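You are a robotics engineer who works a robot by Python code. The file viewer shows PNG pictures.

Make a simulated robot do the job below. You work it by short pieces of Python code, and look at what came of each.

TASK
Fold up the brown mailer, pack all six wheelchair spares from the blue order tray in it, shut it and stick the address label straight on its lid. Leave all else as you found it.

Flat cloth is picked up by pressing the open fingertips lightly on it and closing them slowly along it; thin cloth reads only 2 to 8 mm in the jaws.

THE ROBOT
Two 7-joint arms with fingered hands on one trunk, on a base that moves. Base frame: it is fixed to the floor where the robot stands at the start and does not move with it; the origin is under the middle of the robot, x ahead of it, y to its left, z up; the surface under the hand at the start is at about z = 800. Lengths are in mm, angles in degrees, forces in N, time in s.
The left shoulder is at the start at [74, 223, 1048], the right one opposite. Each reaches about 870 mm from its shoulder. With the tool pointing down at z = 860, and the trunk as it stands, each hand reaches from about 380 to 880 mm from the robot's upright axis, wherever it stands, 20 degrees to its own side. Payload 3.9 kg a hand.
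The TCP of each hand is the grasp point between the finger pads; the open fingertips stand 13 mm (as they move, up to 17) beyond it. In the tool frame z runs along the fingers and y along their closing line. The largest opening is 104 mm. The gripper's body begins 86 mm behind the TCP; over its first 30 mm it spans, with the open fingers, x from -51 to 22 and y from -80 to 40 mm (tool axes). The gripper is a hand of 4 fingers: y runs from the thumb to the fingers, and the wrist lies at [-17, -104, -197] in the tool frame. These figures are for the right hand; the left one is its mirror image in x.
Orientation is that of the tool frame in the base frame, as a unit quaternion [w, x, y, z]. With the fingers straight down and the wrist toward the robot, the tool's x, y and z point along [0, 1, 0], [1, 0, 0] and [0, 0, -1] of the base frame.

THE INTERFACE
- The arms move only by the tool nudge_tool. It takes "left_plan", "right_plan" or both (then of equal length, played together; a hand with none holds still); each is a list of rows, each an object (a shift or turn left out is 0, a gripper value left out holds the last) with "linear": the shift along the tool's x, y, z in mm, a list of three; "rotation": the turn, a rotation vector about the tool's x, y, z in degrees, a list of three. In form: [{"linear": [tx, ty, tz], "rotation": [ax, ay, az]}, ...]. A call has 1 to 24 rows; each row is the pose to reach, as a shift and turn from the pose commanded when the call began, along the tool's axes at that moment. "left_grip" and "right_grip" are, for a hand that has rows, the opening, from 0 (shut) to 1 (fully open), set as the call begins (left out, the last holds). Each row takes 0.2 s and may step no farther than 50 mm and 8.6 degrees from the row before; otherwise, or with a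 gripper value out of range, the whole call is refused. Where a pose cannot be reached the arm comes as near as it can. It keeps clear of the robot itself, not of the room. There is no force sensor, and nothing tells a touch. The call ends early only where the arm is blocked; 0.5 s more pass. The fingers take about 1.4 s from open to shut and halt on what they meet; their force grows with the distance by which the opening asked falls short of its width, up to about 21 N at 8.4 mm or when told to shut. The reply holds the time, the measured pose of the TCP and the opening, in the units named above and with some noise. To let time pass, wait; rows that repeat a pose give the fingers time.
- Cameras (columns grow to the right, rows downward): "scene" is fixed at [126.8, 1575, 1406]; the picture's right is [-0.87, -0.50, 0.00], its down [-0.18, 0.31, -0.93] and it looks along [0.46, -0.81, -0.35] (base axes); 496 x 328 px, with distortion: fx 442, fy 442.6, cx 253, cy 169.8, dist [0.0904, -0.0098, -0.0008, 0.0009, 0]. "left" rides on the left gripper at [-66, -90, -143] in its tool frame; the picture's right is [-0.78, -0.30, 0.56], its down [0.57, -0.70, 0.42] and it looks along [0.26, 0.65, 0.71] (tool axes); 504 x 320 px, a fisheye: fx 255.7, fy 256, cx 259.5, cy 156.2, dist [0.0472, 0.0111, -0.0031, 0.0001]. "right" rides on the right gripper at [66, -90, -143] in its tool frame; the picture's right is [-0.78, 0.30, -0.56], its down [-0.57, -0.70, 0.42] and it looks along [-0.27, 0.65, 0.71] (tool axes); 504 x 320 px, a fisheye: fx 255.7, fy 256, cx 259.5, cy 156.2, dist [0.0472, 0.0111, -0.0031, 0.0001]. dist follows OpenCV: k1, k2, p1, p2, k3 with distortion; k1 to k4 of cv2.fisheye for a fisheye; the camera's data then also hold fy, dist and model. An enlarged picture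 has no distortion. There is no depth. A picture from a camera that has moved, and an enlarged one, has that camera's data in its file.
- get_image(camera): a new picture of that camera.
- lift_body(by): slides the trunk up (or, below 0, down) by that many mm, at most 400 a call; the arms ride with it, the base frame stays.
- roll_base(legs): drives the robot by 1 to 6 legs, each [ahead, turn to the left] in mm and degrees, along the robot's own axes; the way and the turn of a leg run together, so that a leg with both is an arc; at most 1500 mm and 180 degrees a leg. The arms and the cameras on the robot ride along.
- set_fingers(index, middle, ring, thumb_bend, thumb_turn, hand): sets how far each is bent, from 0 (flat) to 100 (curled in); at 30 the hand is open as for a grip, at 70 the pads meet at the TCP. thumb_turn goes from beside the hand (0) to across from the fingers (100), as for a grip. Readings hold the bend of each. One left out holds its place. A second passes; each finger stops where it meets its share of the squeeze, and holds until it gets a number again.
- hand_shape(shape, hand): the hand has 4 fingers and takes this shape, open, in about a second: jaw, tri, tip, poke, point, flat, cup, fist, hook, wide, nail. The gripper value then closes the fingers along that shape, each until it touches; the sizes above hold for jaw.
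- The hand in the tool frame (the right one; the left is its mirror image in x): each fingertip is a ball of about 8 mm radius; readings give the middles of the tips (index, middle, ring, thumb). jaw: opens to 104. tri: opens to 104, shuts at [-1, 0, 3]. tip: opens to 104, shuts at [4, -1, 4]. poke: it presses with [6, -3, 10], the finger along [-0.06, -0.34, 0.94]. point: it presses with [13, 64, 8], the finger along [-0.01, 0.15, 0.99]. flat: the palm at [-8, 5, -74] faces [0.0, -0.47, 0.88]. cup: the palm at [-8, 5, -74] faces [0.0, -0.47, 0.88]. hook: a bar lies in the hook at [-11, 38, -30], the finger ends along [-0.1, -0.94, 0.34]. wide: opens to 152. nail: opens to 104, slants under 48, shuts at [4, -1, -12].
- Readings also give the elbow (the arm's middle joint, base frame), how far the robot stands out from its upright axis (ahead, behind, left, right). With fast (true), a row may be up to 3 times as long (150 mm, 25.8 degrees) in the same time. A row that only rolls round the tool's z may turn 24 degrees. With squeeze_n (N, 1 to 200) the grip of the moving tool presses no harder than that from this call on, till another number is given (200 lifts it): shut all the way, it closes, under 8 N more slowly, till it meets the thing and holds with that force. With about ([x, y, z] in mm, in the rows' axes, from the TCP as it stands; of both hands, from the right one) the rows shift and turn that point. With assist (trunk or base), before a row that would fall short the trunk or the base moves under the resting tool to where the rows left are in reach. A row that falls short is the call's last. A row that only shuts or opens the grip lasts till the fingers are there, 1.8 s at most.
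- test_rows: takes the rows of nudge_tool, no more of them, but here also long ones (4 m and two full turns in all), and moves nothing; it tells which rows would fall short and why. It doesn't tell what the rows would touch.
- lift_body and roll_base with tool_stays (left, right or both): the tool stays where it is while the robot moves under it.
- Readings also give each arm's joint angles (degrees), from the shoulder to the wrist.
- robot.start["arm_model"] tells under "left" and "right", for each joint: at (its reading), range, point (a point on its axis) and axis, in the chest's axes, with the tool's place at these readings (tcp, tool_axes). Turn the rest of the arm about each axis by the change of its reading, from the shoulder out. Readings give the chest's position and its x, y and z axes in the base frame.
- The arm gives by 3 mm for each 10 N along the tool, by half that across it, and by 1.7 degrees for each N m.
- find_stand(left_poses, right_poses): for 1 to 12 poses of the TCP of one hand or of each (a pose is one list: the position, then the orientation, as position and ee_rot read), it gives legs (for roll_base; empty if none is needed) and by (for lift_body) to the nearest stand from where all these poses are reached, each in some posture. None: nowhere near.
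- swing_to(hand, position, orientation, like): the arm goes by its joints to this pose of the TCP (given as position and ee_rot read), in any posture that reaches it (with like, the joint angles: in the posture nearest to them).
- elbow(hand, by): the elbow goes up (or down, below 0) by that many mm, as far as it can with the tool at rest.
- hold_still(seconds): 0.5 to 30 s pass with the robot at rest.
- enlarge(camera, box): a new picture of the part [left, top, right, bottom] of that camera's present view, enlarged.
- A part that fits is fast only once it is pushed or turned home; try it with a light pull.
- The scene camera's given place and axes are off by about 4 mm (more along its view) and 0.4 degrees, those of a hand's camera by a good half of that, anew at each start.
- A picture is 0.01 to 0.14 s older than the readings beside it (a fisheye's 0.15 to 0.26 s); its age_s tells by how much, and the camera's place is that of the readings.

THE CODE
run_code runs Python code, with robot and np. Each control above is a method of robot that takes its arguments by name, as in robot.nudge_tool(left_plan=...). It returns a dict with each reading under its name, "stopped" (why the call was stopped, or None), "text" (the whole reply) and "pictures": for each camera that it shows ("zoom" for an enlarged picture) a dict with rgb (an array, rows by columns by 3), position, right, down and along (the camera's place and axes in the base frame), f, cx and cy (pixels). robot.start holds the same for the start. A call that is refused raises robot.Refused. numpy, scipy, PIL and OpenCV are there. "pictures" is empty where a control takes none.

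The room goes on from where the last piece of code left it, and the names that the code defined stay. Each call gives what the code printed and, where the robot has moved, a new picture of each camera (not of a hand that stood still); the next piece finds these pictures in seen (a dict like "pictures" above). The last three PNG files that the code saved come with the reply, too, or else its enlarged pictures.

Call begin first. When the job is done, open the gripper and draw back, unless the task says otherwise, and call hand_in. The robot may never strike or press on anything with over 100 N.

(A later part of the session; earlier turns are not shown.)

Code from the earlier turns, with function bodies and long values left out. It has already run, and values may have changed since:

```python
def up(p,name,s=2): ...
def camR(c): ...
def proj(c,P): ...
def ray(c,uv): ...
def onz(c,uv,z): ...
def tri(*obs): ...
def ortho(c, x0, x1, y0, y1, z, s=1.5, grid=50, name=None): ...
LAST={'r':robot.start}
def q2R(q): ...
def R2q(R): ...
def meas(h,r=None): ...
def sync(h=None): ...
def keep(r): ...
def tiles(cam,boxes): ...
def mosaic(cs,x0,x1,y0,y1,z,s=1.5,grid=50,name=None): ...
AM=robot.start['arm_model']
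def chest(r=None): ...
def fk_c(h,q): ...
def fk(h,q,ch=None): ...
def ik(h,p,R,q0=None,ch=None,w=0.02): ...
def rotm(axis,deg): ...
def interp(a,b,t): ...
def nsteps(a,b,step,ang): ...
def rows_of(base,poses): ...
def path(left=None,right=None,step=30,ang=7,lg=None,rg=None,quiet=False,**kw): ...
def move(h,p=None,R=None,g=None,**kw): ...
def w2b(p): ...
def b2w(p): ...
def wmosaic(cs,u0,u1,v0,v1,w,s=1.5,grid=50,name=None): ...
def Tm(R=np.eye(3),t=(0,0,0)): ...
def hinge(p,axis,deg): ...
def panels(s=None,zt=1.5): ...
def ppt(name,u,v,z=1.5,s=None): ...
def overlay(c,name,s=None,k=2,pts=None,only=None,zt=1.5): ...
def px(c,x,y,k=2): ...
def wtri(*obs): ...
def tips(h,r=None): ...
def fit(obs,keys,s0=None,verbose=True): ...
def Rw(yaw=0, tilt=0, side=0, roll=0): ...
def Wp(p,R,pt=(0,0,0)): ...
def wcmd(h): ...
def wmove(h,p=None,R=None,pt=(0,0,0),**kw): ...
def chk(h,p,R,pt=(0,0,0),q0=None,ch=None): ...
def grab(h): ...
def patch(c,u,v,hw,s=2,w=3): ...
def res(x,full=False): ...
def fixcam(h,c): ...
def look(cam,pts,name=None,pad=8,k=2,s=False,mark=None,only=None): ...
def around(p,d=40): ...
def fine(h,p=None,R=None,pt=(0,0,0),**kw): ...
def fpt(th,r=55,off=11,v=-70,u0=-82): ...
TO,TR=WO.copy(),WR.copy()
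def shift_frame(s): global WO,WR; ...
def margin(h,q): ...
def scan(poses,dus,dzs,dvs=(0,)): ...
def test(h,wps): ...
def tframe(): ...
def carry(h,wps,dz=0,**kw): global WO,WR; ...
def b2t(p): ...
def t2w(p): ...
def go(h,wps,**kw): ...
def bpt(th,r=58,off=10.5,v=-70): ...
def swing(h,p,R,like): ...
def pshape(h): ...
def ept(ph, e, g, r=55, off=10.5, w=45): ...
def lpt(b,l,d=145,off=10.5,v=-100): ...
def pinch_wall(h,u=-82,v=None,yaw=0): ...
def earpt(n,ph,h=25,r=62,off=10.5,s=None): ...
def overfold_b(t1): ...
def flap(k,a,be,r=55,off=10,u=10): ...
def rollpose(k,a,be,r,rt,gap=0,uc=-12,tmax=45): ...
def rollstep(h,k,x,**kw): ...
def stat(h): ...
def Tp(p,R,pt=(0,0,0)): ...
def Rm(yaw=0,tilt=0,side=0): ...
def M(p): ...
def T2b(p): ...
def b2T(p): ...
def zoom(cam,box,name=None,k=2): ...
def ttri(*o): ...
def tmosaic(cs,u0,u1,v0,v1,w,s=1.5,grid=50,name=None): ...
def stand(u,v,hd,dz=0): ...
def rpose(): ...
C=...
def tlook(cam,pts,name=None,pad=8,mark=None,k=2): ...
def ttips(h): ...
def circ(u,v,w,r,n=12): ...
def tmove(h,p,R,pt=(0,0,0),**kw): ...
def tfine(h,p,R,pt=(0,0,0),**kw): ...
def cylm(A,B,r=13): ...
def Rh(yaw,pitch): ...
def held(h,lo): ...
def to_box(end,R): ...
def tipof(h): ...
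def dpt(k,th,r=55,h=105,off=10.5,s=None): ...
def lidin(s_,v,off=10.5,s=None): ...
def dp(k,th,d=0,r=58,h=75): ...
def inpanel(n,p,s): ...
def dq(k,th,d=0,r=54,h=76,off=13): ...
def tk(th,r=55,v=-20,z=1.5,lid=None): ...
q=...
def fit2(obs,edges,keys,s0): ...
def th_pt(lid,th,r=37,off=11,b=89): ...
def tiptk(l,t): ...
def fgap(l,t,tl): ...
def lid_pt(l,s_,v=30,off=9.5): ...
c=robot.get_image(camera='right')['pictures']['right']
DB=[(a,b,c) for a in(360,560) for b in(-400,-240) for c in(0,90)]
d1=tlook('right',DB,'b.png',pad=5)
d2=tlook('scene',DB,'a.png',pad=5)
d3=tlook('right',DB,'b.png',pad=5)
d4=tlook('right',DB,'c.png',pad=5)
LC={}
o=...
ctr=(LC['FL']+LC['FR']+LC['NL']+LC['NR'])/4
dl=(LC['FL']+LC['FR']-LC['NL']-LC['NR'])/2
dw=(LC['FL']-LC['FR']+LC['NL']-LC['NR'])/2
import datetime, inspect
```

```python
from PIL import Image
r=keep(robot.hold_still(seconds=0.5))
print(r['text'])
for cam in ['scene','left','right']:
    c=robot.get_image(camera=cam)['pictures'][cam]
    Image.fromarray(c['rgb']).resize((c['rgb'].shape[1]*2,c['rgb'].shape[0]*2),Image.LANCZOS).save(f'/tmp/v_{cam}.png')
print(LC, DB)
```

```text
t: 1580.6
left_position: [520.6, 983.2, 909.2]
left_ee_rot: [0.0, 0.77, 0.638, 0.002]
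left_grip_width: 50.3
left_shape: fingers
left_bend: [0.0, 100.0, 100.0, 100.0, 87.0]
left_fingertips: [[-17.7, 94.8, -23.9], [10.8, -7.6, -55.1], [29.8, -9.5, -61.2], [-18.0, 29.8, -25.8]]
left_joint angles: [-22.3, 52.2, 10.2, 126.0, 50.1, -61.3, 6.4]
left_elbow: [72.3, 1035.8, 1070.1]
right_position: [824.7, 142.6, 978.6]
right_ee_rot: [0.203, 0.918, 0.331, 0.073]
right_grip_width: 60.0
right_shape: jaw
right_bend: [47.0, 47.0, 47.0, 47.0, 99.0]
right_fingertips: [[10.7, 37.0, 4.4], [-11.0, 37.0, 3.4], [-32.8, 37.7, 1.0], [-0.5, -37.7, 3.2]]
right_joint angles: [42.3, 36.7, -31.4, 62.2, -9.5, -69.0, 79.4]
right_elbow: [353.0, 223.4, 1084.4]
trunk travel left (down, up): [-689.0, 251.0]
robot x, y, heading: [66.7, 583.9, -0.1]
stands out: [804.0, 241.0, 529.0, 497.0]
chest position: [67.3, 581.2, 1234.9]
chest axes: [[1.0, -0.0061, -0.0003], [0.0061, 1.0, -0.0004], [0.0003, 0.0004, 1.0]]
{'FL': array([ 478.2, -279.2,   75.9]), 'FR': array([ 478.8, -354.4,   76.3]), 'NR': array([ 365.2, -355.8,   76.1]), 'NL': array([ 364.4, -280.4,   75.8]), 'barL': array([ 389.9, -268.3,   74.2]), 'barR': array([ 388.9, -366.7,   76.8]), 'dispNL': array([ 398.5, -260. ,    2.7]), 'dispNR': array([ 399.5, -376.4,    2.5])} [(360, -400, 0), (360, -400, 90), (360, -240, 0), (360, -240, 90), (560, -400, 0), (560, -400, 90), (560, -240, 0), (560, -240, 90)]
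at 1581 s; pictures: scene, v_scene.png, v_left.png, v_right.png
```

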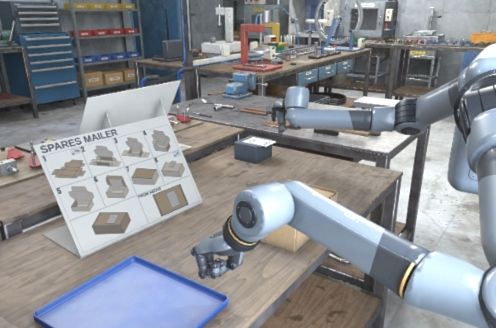

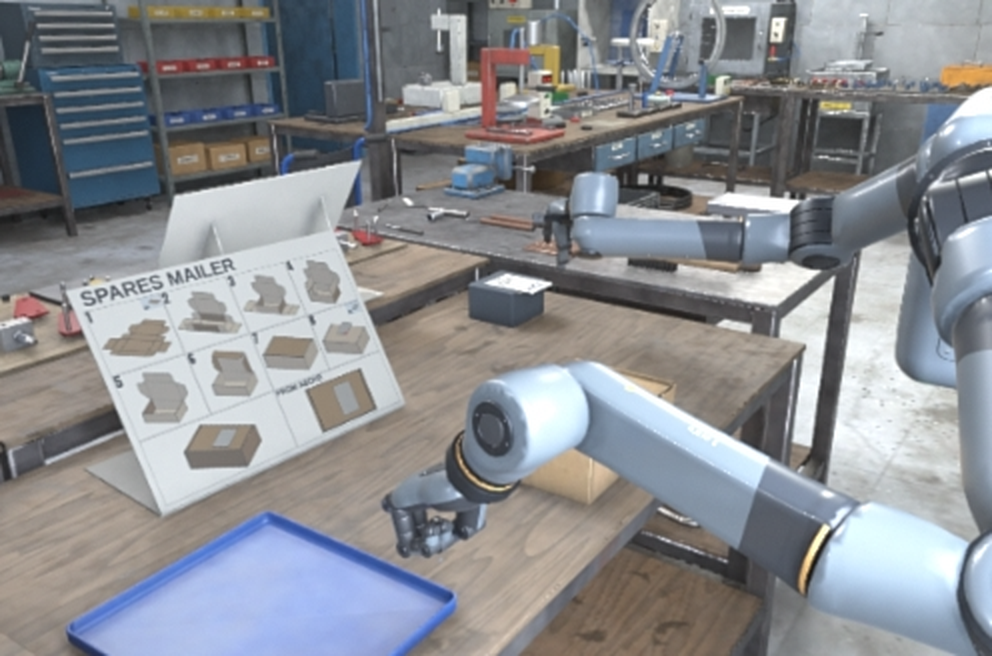

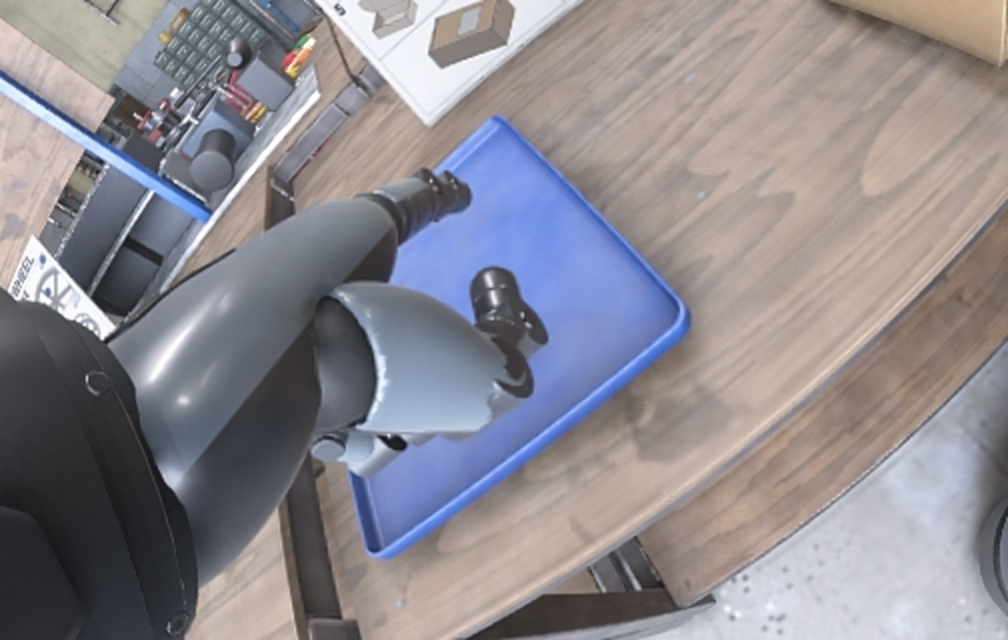

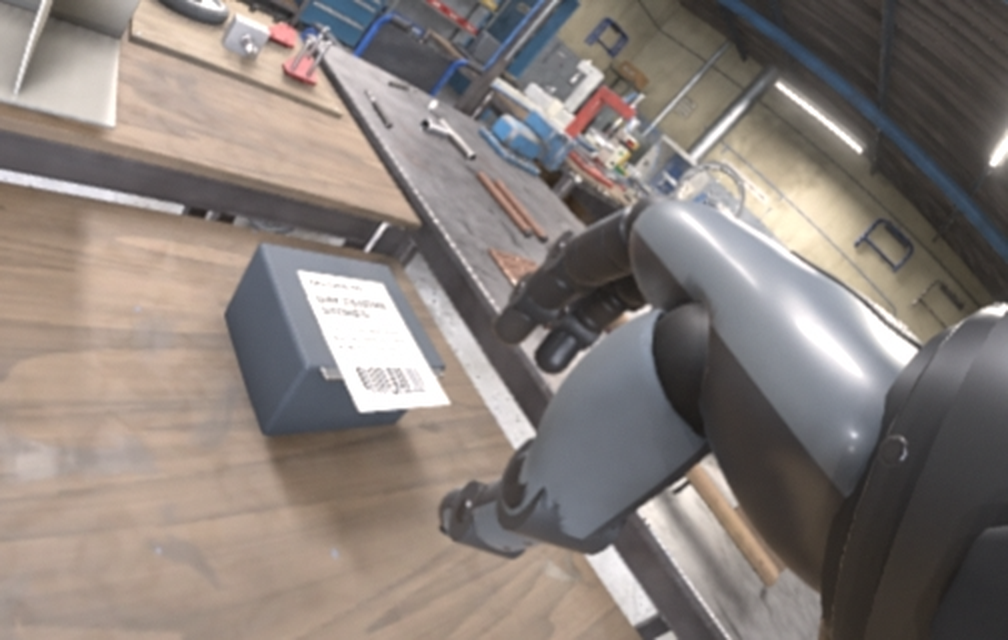

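```python
c0,C0=chest()
def arm_at(h,p,R,dz=0,dx=0,q0=None,pt=(0,0,0),pr=True):
    ch=(c0+np.array([dx,0,dz]),C0)
    q,e1,e2=ik(h,*Tp(p,R,pt),q0=q0,ch=ch)
    a,B,pts,axs=fk_c(h,q); P=np.array([b2T(x) for x in pts@ch[1].T+ch[0]]); A=(axs@ch[1].T)@TR
    if pr: print('dz',dz,'dx',dx,'q',np.round(q),'err %.1f %.1f'%(e1,e2),'elbow',P[3].round(),'j6',P[5].round(),'ax6',A[5].round(2),'j7',P[6].round(),'ax7',A[6].round(2))
    return q,P,A,e1,e2
print(AM['right']['range'])
for yaw in (0,-10,-20):
    print('yaw',yaw)
    for dz in (-100,-150,-200,-250):
        for dx in (0,):
            arm_at('right',(381,-317,76),Rw(yaw,60),dz,dx,q0=[50,30,-30,40,0,-30,0])
```

```text
[[-66.0, 170.0], [-23.0, 147.0], [-147.0, 147.0], [2.0, 144.0], [-164.0, 164.0], [-115.0, 115.0], [-172.0, 172.0]]
yaw 0
dz -100 dx 0 q [ 57.  40. -76.  21.  89.  32.   8.] err 8.8 2.0 elbow [-149. -200.  230.] j6 [ 151. -325.   92.] ax6 [-0.  -1.   0.1] j7 [ 206. -326.   98.] ax7 [ 1.  -0.   0.1]
dz -150 dx 0 q [ 51.  37. -29.  22.  32.  25.  22.] err 0.1 0.0 elbow [-154. -201.  172.] j6 [ 159. -334.   84.] ax6 [-0.  -0.9  0.4] j7 [ 213. -334.   91.] ax7 [ 1.  -0.   0.1]
dz -200 dx 0 q [ 45.  40. -16.  39.  23.  13.  22.] err 0.0 0.0 elbow [-174. -228.  110.] j6 [ 159. -334.   84.] ax6 [-0.1 -0.9  0.4] j7 [ 213. -334.   91.] ax7 [ 1.  -0.   0.1]
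dz -250 dx 0 q [ 45.  43. -15.  47.  24.   5.  23.] err 0.0 0.0 elbow [-179. -244.   68.] j6 [ 159. -334.   84.] ax6 [-0.1 -0.9  0.4] j7 [ 213. -334.   91.] ax7 [ 1.  -0.   0.1]
yaw -10
dz -100 dx 0 q [ 53.  34. -39.  21.  74.  26. -12.] err 0.7 0.1 elbow [-148. -183.  220.] j6 [ 158. -294.   85.] ax6 [-0.1 -1.  -0.2] j7 [ 212. -304.   91.] ax7 [ 1.  -0.2  0.1]
dz -150 dx 0 q [46. 25. 11. 36. 17. 10. -3.] err 0.0 0.0 elbow [-164. -172.  136.] j6 [ 159. -295.   84.] ax6 [-0.2 -1.  -0.1] j7 [ 213. -304.   91.] ax7 [ 1.  -0.2  0.1]
dz -200 dx 0 q [46. 24. 16. 45.  8.  2.  2.] err 0.0 0.0 elbow [-166. -170.   82.] j6 [ 159. -295.   84.] ax6 [-0.2 -1.   0. ] j7 [ 213. -304.   91.] ax7 [ 1.  -0.2  0.1]
dz -250 dx 0 q [46. 25. 16. 50.  3. -4.  8.] err 0.0 0.0 elbow [-164. -174.   37.] j6 [ 159. -295.   84.] ax6 [-0.2 -1.   0.1] j7 [ 213. -304.   91.] ax7 [ 1.  -0.2  0.1]
yaw -20
dz -100 dx 0 q [ 55.  22.  16.  19.  35.  23. -28.] err 0.0 0.0 elbow [-139. -147.  218.] j6 [ 166. -257.   84.] ax6 [-0.2 -0.8 -0.5] j7 [ 217. -275.   91.] ax7 [ 0.9 -0.3  0.1]
dz -150 dx 0 q [ 53.  13.  41.  38.   9.   9. -27.] err 0.0 0.0 elbow [-148. -119.  144.] j6 [ 166. -257.   84.] ax6 [-0.2 -0.9 -0.5] j7 [ 217. -275.   91.] ax7 [ 0.9 -0.3  0.1]
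dz -200 dx 0 q [ 56.   9.  47.  45.  -5.   2. -20.] err 0.0 0.0 elbow [-143. -101.  100.] j6 [ 166. -257.   84.] ax6 [-0.3 -0.9 -0.3] j7 [ 217. -275.   91.] ax7 [ 0.9 -0.3  0.1]
dz -250 dx 0 q [ 48.  48. -31.  41. -66. -22. 126.] err 0.1 0.0 elbow [-177. -253.   84.] j6 [ 166. -257.   84.] ax6 [0.1 0.6 0.8] j7 [ 217. -275.   91.] ax7 [ 0.9 -0.3  0.1]
at 1581 s; pictures: none, as the robot has not moved
```

```python
RG=Rw(-10,60)
fw=np.array([np.cos(np.radians(-10)),np.sin(np.radians(-10)),0])
PG=np.array([381,-317,76.])
q,P,A,_,_=arm_at('right',PG-fw*70+[0,0,170],RG,0,0,q0=[46,25,11,50,17,10,-3])
sync('right'); sync('left')
tmove('right',(290,-260,246),Rw(-45,25))
swing('right',*Tp(PG-fw*70+[0,0,170],RG),like=q)
keep(robot.hand_shape(shape='tri',hand='right'))
print(LAST['r']['right_fingertips'],LAST['r']['right_joint angles'],b2T(np.array(LAST['r']['right_elbow'])))
```

```text
dz 0 dx 0 q [29. 16. 20. 71.  8. -6. -2.] err 0.0 0.0 elbow [-233. -159.  210.] j6 [  90. -283.  254.] ax6 [-0.2 -1.  -0. ] j7 [ 144. -292.  261.] ax7 [ 1.  -0.2  0.1]
right at [ 818.9  131.4 1046.8] err [-0.9 -0.5  1.1] ang 0.3 grip 60.0 q [ 44.  40. -28.  69.  -5. -75.  73.]
right [37.1, 4.4, 41.7, 77.3, 40.2, -20.9, -54.3] [-240.9 -202.9  221.2]
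[[11.7, 55.8, 3.7], [-10.4, 59.2, 4.4], [-29.9, -7.0, -49.9], [0.3, -59.8, 0.9]] [37.2, 4.4, 41.8, 77.3, 40.0, -21.0, -54.2] [-206.7 -100.8  222.4]
at 1586 s; pictures: scene, right
```

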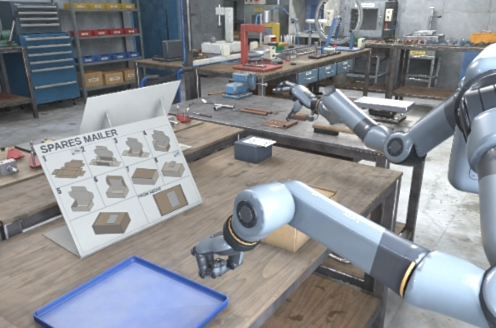

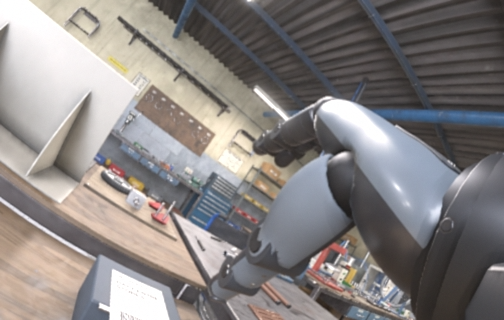

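```python
def arm_now(h='right'):
    ch=chest(); q=np.array(LAST['r'][h+'_joint angles']); a,B,pts,axs=fk_c(h,q)
    P=np.array([b2T(x) for x in pts@ch[1].T+ch[0]]); A=(axs@ch[1].T)@TR
    print('q',np.round(q),'chest w %.0f'%b2T(ch[0])[2],'elbow',P[3].round(),'j6',P[5].round(),'ax6',A[5].round(2),'j7',P[6].round(),'ax7',A[6].round(2)); return P,A
arm_now()
for g in (0.3,0.15,0.0):
    move('right',g=g,quiet=True,squeeze_n=200); keep(robot.hold_still(seconds=0.8)); print(g,LAST['r']['right_fingertips'],LAST['r']['right_bend'],LAST['r']['right_grip_width'])
z=tlook('scene',[(100,-340,170),(100,-250,330),(340,-300,330),(340,-300,170)],'a')
```

```text
q [ 37.   4.  42.  77.  40. -21. -54.] chest w 436 elbow [-208. -102.  221.] j6 [  90. -284.  254.] ax6 [-0.  -0.6 -0.8] j7 [ 144. -294.  261.] ax7 [ 1.  -0.2  0.1]
0.3 [[9.1, 23.0, 3.9], [-11.7, 24.2, 4.2], [-29.9, -7.4, -53.9], [0.2, -24.0, 3.3]] [58.0, 58.0, 95.0, 58.0, 100.0] 31.9
0.15 [[8.0, 15.9, 4.4], [-11.4, 15.1, 4.2], [-29.9, -7.4, -53.9], [0.4, -17.2, 2.9]] [63.0, 64.0, 95.0, 64.0, 100.0] 14.2
0.0 [[6.6, 4.0, 3.6], [-10.8, 1.2, 2.0], [-30.6, -6.8, -62.3], [-1.5, -3.9, 1.4]] [71.0, 72.0, 100.0, 72.0, 100.0] 0.0
Traceback (most recent call last):
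  File "code186", line 8, in <module>
    z=tlook('scene',[(100,-340,170),(100,-250,330),(340,-300,330),(340,-300,170)],'a')
  File "code113", line 4, in tlook
    return look(cam,f(pts),name,pad,k,False,f(mark) if mark is not None else None)
  File "code21", line 14, in look
    if name: overlay(z,name,s,k,mark,only)
             ~~~~~~~^^^^^^^^^^^^^^^^^^^^^^
  File "code16", line 35, in overlay
    im.save(name)
    ~~~~~~~^^^^^^
ValueError: unknown file extension:
at 1594 s; pictures: scene, right, 1578_zoom.png
```

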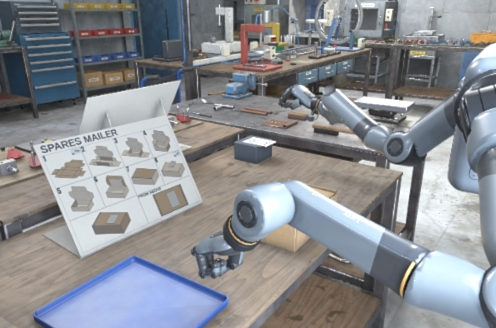

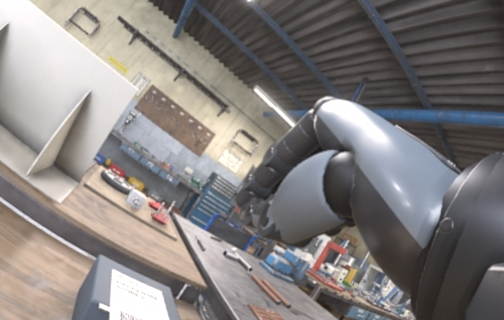

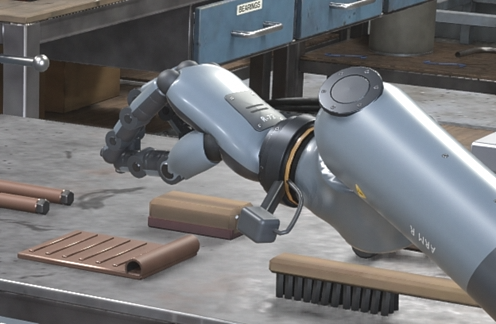

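```python
move('right',g=0.3,quiet=True)
r=keep(robot.elbow(hand='right',by=-30)); print([l for l in r['text'].split('\n') if 'elbow' in l.lower() or 'stop' in l]); arm_now()
z=tlook('scene',[(100,-340,120),(100,-250,330),(340,-300,330),(340,-300,170)],'/tmp/a.png')
```

```text
['left_elbow: [69.9, 1032.4, 1070.7]', 'right_elbow: [333.6, 327.4, 1020.6]']
q [ 36.   6.  38.  77.  38. -19. -49.] chest w 435 elbow [-212. -111.  218.] j6 [  90. -284.  255.] ax6 [-0.  -0.7 -0.8] j7 [ 144. -293.  261.] ax7 [ 1.  -0.2  0.1]
at 1596 s; pictures: scene, right, a.png
```

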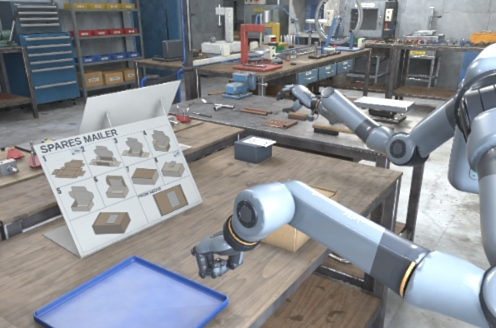

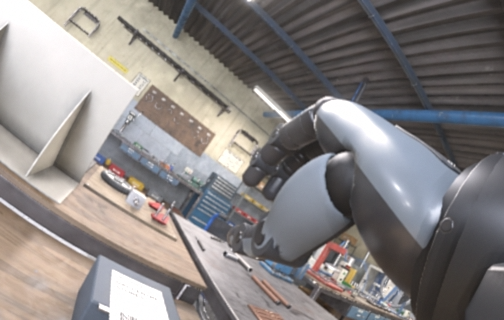

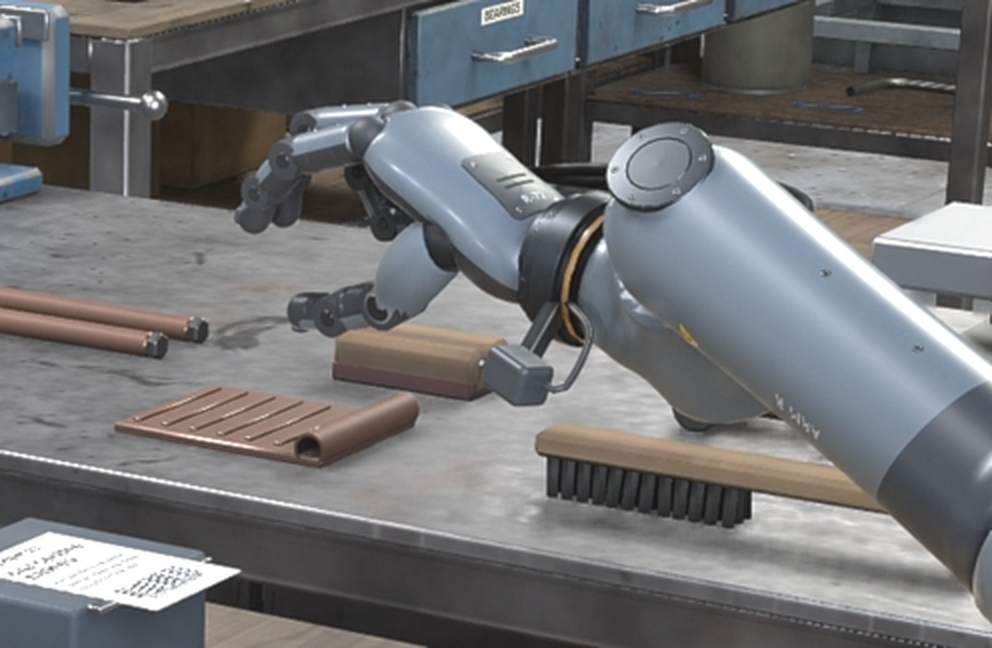

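```python
P,A=arm_now()
mk=[P[5]+A[5]*t for t in (-125,-50,0,50,125)]+[P[6],P[4]]
print(np.round(mk))
z=tlook('scene',[(30,-340,120),(30,-250,380),(340,-300,330),(340,-300,170)],'/tmp/a.png',mark=mk)
print((proj(z,np.array([T2b(p) for p in mk]))*2).round())
```

```text
q [ 36.   6.  38.  77.  38. -19. -49.] chest w 435 elbow [-212. -111.  218.] j6 [  90. -284.  255.] ax6 [-0.  -0.7 -0.8] j7 [ 144. -293.  261.] ax7 [ 1.  -0.2  0.1]
[[  93. -202.  349.]
 [  91. -251.  292.]
 [  90. -284.  255.]
 [  89. -317.  217.]
 [  88. -366.  161.]
 [ 144. -293.  261.]
 [-107. -151.  226.]]
[[556. 139.]
 [601. 250.]
 [629. 319.]
 [655. 385.]
 [693. 478.]
 [533. 286.]
 [935. 519.]]
at 1596 s; pictures: a.png
```

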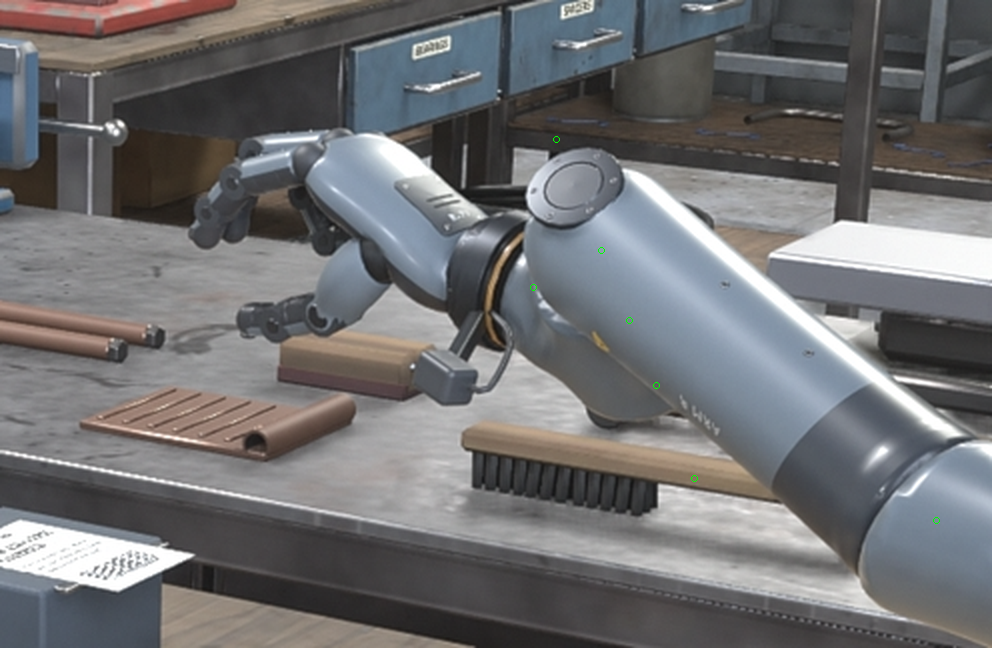

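```python
YG=-13; RG=Rw(YG,56); fw=np.array([np.cos(np.radians(YG)),np.sin(np.radians(YG)),0])
for p in (PG,PG-fw*30,PG-fw*30+[0,0,55]):
    arm_at('right',p,RG,-115,0,q0=[50,20,30,35,20,15,-20])
r=keep(robot.lift_body(by=-115,tool_stays='left')); print(r['stopped']); sync('right'); sync('left')
arm_now(); print(b2T(meas('right')[0]),b2T(meas('left')[0]),b2T(np.array(LAST['r']['left_elbow'])))
go('right',[Tp(PG-fw*30+[0,0,55],RG)])
arm_now()
z=tlook('scene',[(30,-340,0),(30,-250,250),(480,-300,200),(480,-300,0)],'/tmp/a.png')
```

```text
dz -115 dx 0 q [ 49.  22.  17.  31.  21.   9. -14.] err 0.0 0.0 elbow [-155. -159.  178.] j6 [ 162. -284.   99.] ax6 [-0.2 -0.9 -0.2] j7 [ 215. -296.  102.] ax7 [ 1.  -0.2  0.1]
dz -115 dx 0 q [ 40.  15.  25.  51.  16.   0. -17.] err 0.0 0.0 elbow [-189. -143.  130.] j6 [ 132. -277.   99.] ax6 [-0.2 -0.9 -0.3] j7 [ 186. -289.  102.] ax7 [ 1.  -0.2  0.1]
dz -115 dx 0 q [ 42.  13.  30.  59.  11.  -9. -17.] err 0.0 0.0 elbow [-183. -131.  133.] j6 [ 132. -277.  154.] ax6 [-0.2 -0.9 -0.3] j7 [ 186. -289.  157.] ax7 [ 1.  -0.2  0.1]
None
q [ 35.   6.  38.  77.  38. -19. -49.] chest w 322 elbow [-214. -112.  104.] j6 [  89. -284.  141.] ax6 [-0.  -0.7 -0.8] j7 [ 143. -293.  148.] ax7 [ 1.  -0.2  0.1]
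[ 311.6 -304.7  131.6] [-89.5 560.1 109.9] [-521.6  590.3  183.1]
right at [877.8  75.8 932.2] err [ 1.4 -0.1  1.5] ang 0.6 grip 28.5 q [ 47.   7.  45.  63.  27. -15. -47.]
q [ 47.   7.  45.  63.  27. -15. -47.] chest w 322 elbow [-172. -103.  147.] j6 [ 132. -276.  155.] ax6 [-0.1 -0.7 -0.7] j7 [ 185. -289.  158.] ax7 [ 1.  -0.2  0.1]
at 1599 s; pictures: scene, right, a.png
```

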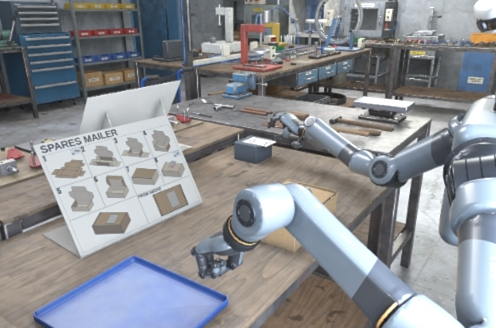

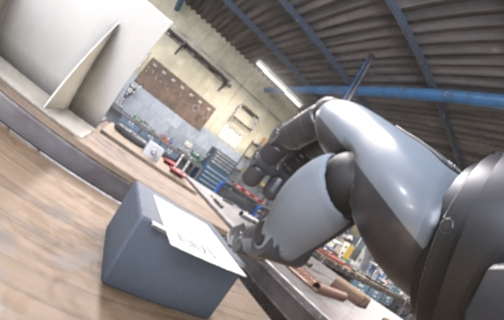

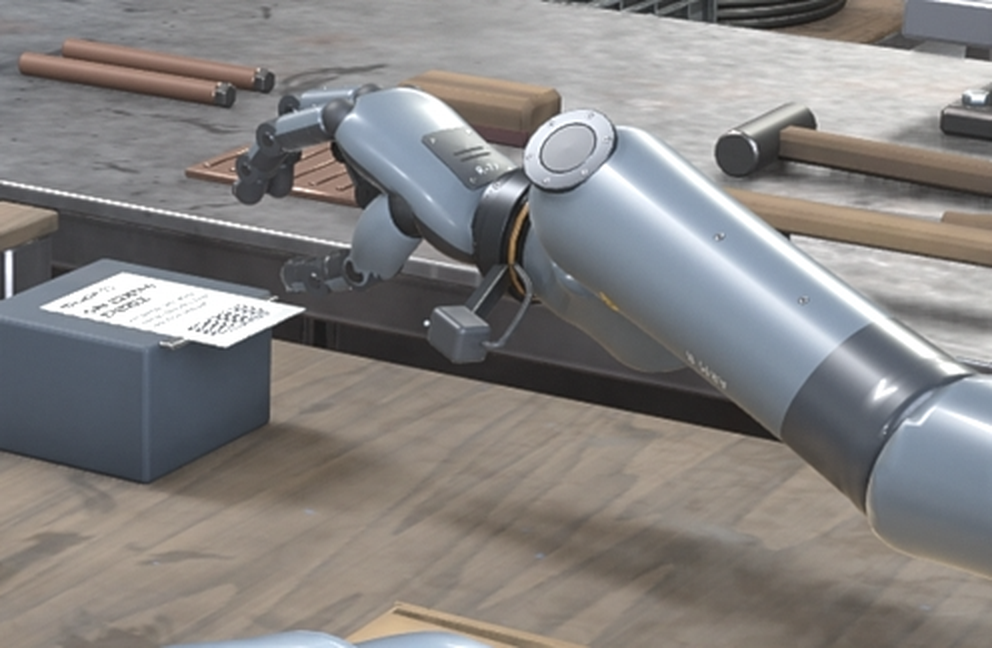

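```python
PG=np.array([378,-318,78.])
go('right',[Tp(PG-fw*28+[0,0,22],RG)],step=12)
P,A=arm_now()
low=P[5][2]-55*abs(A[5][2])-55*np.sqrt(1-A[5][2]**2); print('low',low)
if low>36:
    go('right',[Tp(PG-fw*28,RG)],step=8)
    P,A=arm_now(); low=P[5][2]-55*abs(A[5][2])-55*np.sqrt(1-A[5][2]**2); print('low',low)
print(ttips('right'))
z=tlook('scene',[(30,-340,0),(30,-250,250),(480,-300,200),(480,-300,0)],'/tmp/a.png')
z1=tlook('scene',[(330,-360,40),(330,-270,130),(420,-360,130),(420,-270,40)],'/tmp/b.png',mark=list(ttips('right'))+[LC['NL'],LC['NR']])
z2=tlook('right',[(330,-360,40),(330,-270,130),(480,-360,130),(480,-270,40)],'/tmp/c.png',mark=list(ttips('right'))+[LC[k] for k in ('NL','NR','FL','FR')])
```

```text
right at [875.7  74.9 899.1] err [ 0.5  0.3 -0.6] ang 0.5 grip 28.5 q [ 43.  10.  39.  60.  34. -11. -48.]
q [ 43.  10.  39.  60.  34. -11. -48.] chest w 322 elbow [-181. -118.  136.] j6 [ 131. -276.  122.] ax6 [-0.1 -0.7 -0.8] j7 [ 184. -289.  125.] ax7 [ 1.  -0.2  0.1]
low 44.50469022818172
right at [877.1  73.4 876.2] err [ 1.9 -1.2 -1.5] ang 0.6 grip 28.5 q [ 41.  13.  34.  56.  41.  -6. -49.]
q [ 41.  13.  34.  56.  41.  -6. -49.] chest w 322 elbow [-188. -134.  132.] j6 [ 131. -278.  101.] ax6 [-0.1 -0.7 -0.8] j7 [ 185. -290.  104.] ax7 [ 1.  -0.2  0.1]
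low 23.36490017264039
[[ 370.3 -308.    93.8]
 [ 367.  -327.    94.1]
 [ 298.4 -330.9  101.1]
 [ 341.8 -310.7   54.8]]
at 1602 s; pictures: scene, right, a.png, b.png, c.png
```

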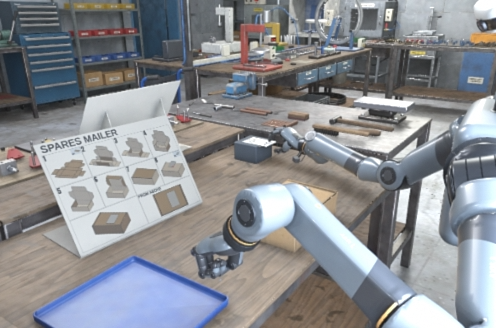

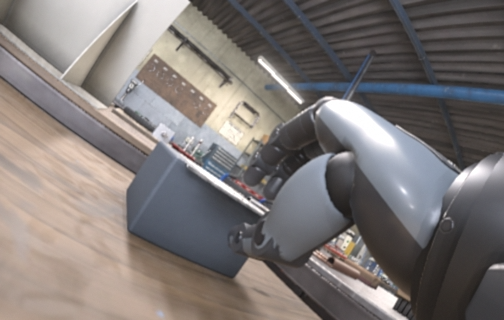

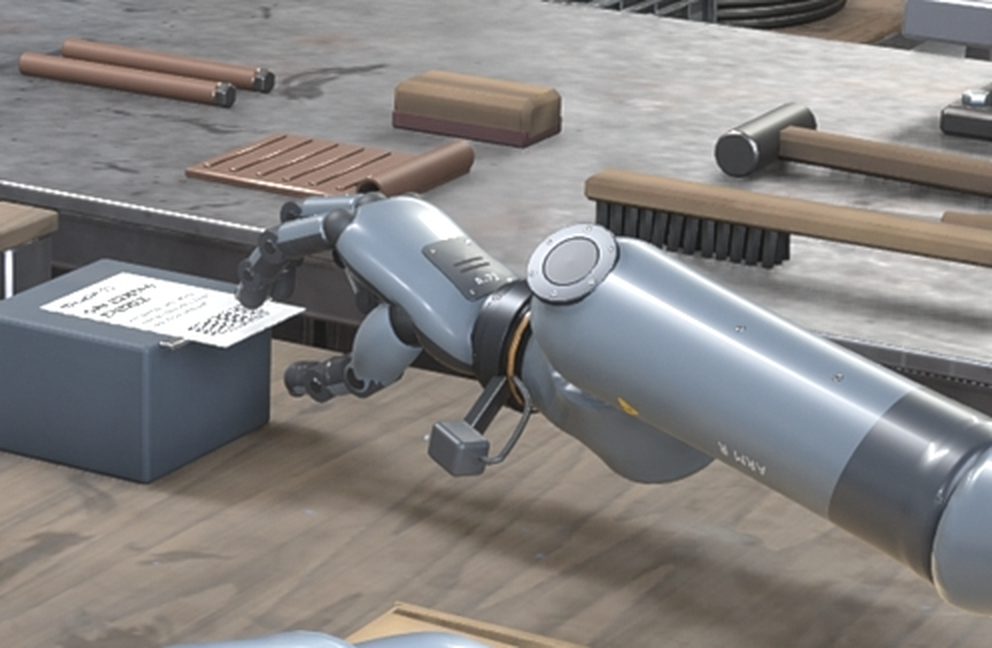

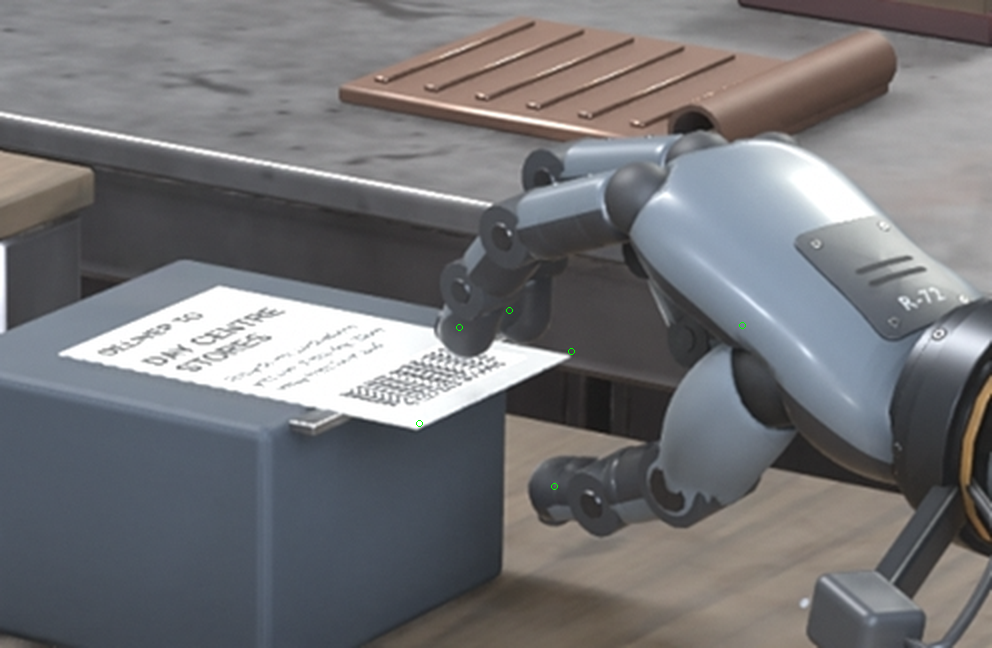

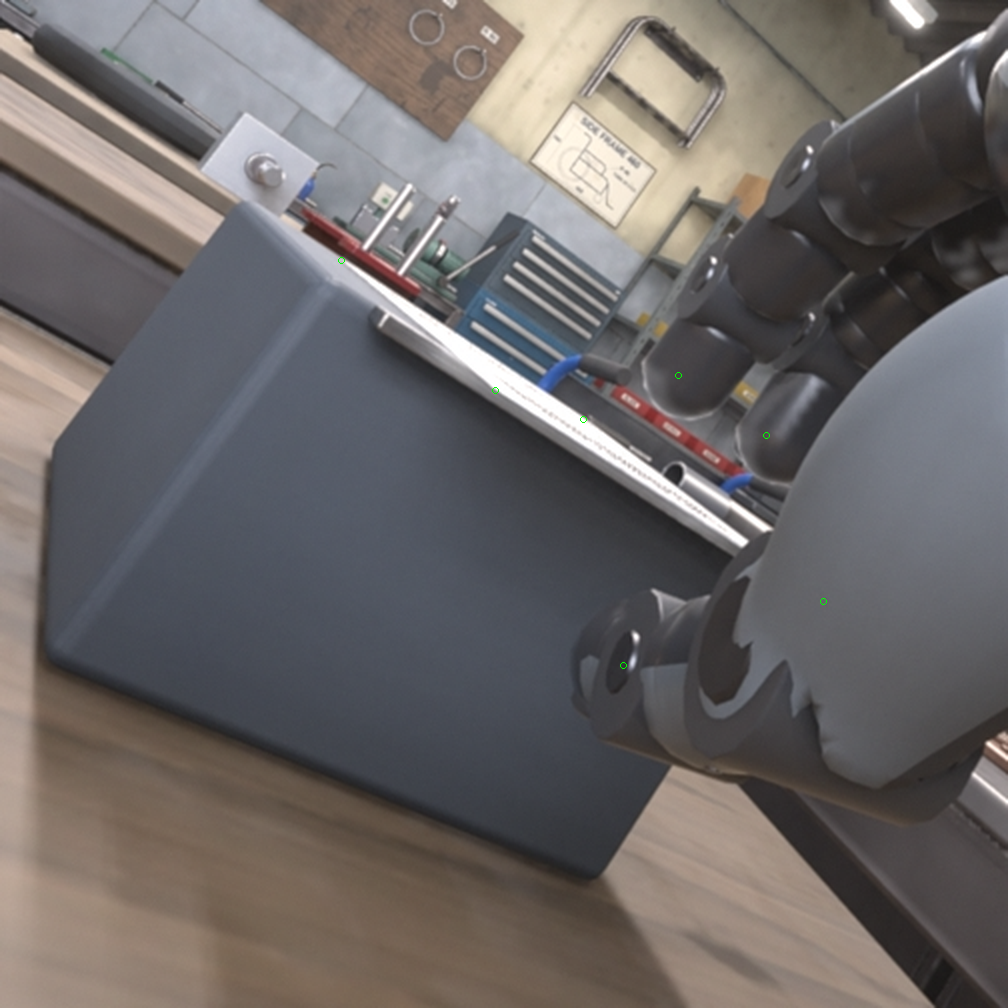

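```python
go('right',[Tp(PG,RG)],step=5)
keep(robot.hold_still(seconds=0.5)); print(b2T(meas('right')[0])); P,A=arm_now()
print(ttips('right'))
z1=tlook('scene',[(330,-360,40),(330,-270,130),(420,-360,130),(420,-270,40)],'/tmp/b.png',mark=list(ttips('right'))+[LC['NL'],LC['NR']])
z2=tlook('right',[(350,-360,40),(350,-270,130),(480,-360,130),(480,-270,40)],'/tmp/c.png',mark=list(ttips('right'))+[LC[k] for k in ('NL','NR','FL','FR')])
```

```text
right at [904.1  64.9 877.3] err [ 2.3 -0.8 -0.4] ang 0.6 grip 28.5 q [ 45.  24.  17.  41.  56.   3. -47.]
[ 380.1 -318.5   77.5]
q [ 45.  24.  17.  41.  56.   3. -47.] chest w 322 elbow [-168. -170.  168.] j6 [ 159. -283.  101.] ax6 [-0.1 -0.7 -0.7] j7 [ 213. -296.  104.] ax7 [ 1.  -0.2  0.1]
[[ 397.7 -313.8   94.8]
 [ 394.4 -332.8   95. ]
 [ 325.8 -336.8  102.1]
 [ 369.2 -316.5   55.8]]
at 1604 s; pictures: scene, right, b.png, c.png
```

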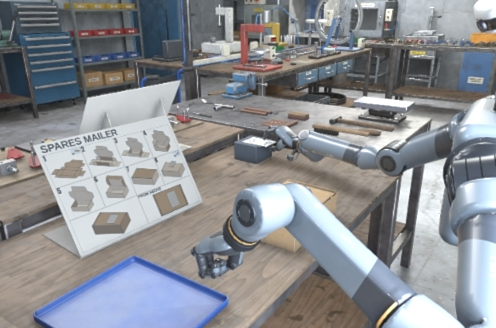

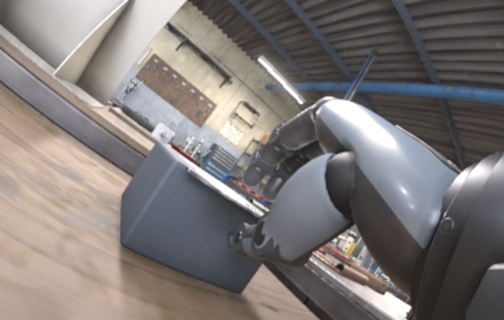

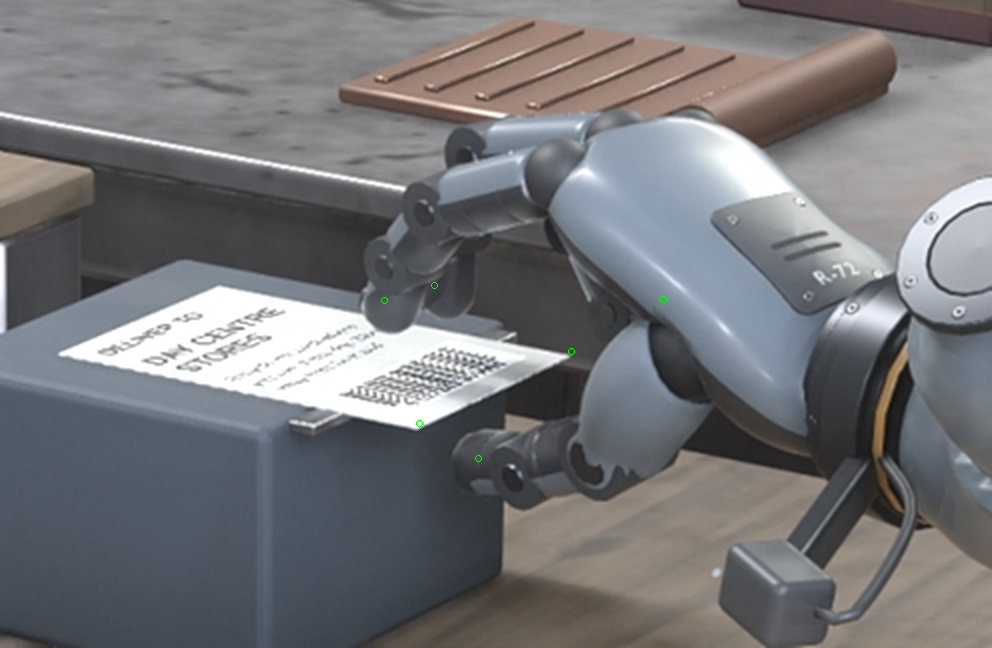

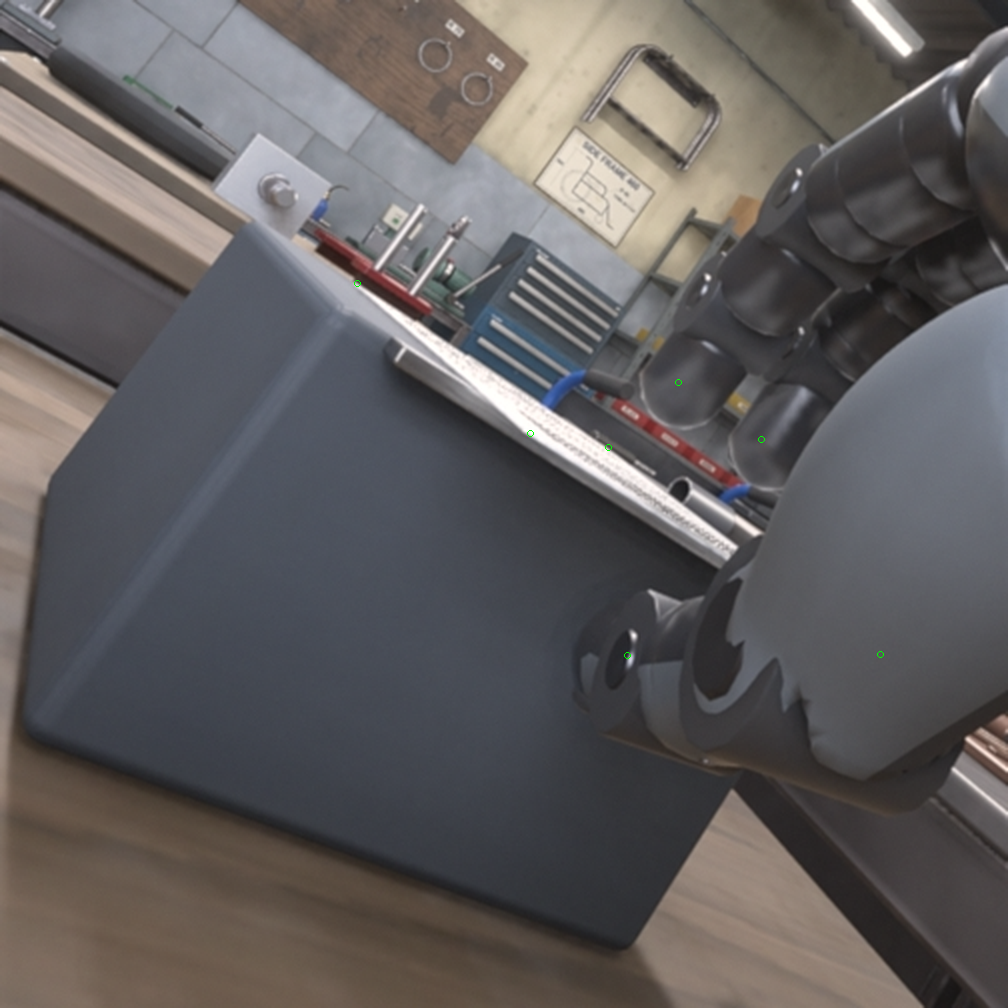

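```python
go('right',[Tp(PG+[-2.5,0.5,0.7],RG)],step=5)
move('right',g=0.12,quiet=True,squeeze_n=5); keep(robot.hold_still(seconds=0.7)); print(b2T(meas('right')[0])); print(ttips('right'),LAST['r']['right_grip_width'])
z1=tlook('scene',[(340,-360,50),(340,-270,110),(420,-360,110),(420,-270,50)],'/tmp/a.png',mark=list(ttips('right'))+[LC['NL'],LC['NR']])
move('right',g=0.0,quiet=True,squeeze_n=5); keep(robot.hold_still(seconds=1.0)); print(b2T(meas('right')[0])); print(ttips('right'),LAST['r']['right_grip_width'],LAST['r']['right_fingertips'])
z1=tlook('scene',[(340,-360,50),(340,-270,110),(480,-360,110),(480,-270,50)],'/tmp/b.png',mark=list(ttips('right'))+[LC[k] for k in ('NL','NR','FL','FR')])
z2=tlook('right',[(350,-360,40),(350,-270,130),(480,-360,130),(480,-270,40)],'/tmp/c.png',mark=list(ttips('right'))+[LC[k] for k in ('NL','NR','FL','FR')])
```

```text
right at [899.8  65.  879. ] err [ 0.4 -1.4  0.6] ang 0.5 grip 28.5 q [ 45.  22.  21.  43.  54.   1. -48.]
[ 376.3 -319.3   79.5]
[[ 389.3 -314.5   89.4]
 [ 384.3 -333.2   88.2]
 [ 322.1 -337.5  104.1]
 [ 370.2 -317.8   66. ]] 10.7
[ 376.4 -317.3   80.4]
[[ 385.7 -312.2   84.6]
 [ 381.4 -330.1   85.4]
 [ 316.1 -333.3  109.6]
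 [ 374.  -317.7   71.6]] 0.6 [[7.2, 7.8, 4.2], [-11.2, 8.5, 3.7], [-29.6, -6.0, -61.9], [-0.9, -8.6, 3.0]]
at 1608 s; pictures: scene, right, a.png, b.png, c.png
```

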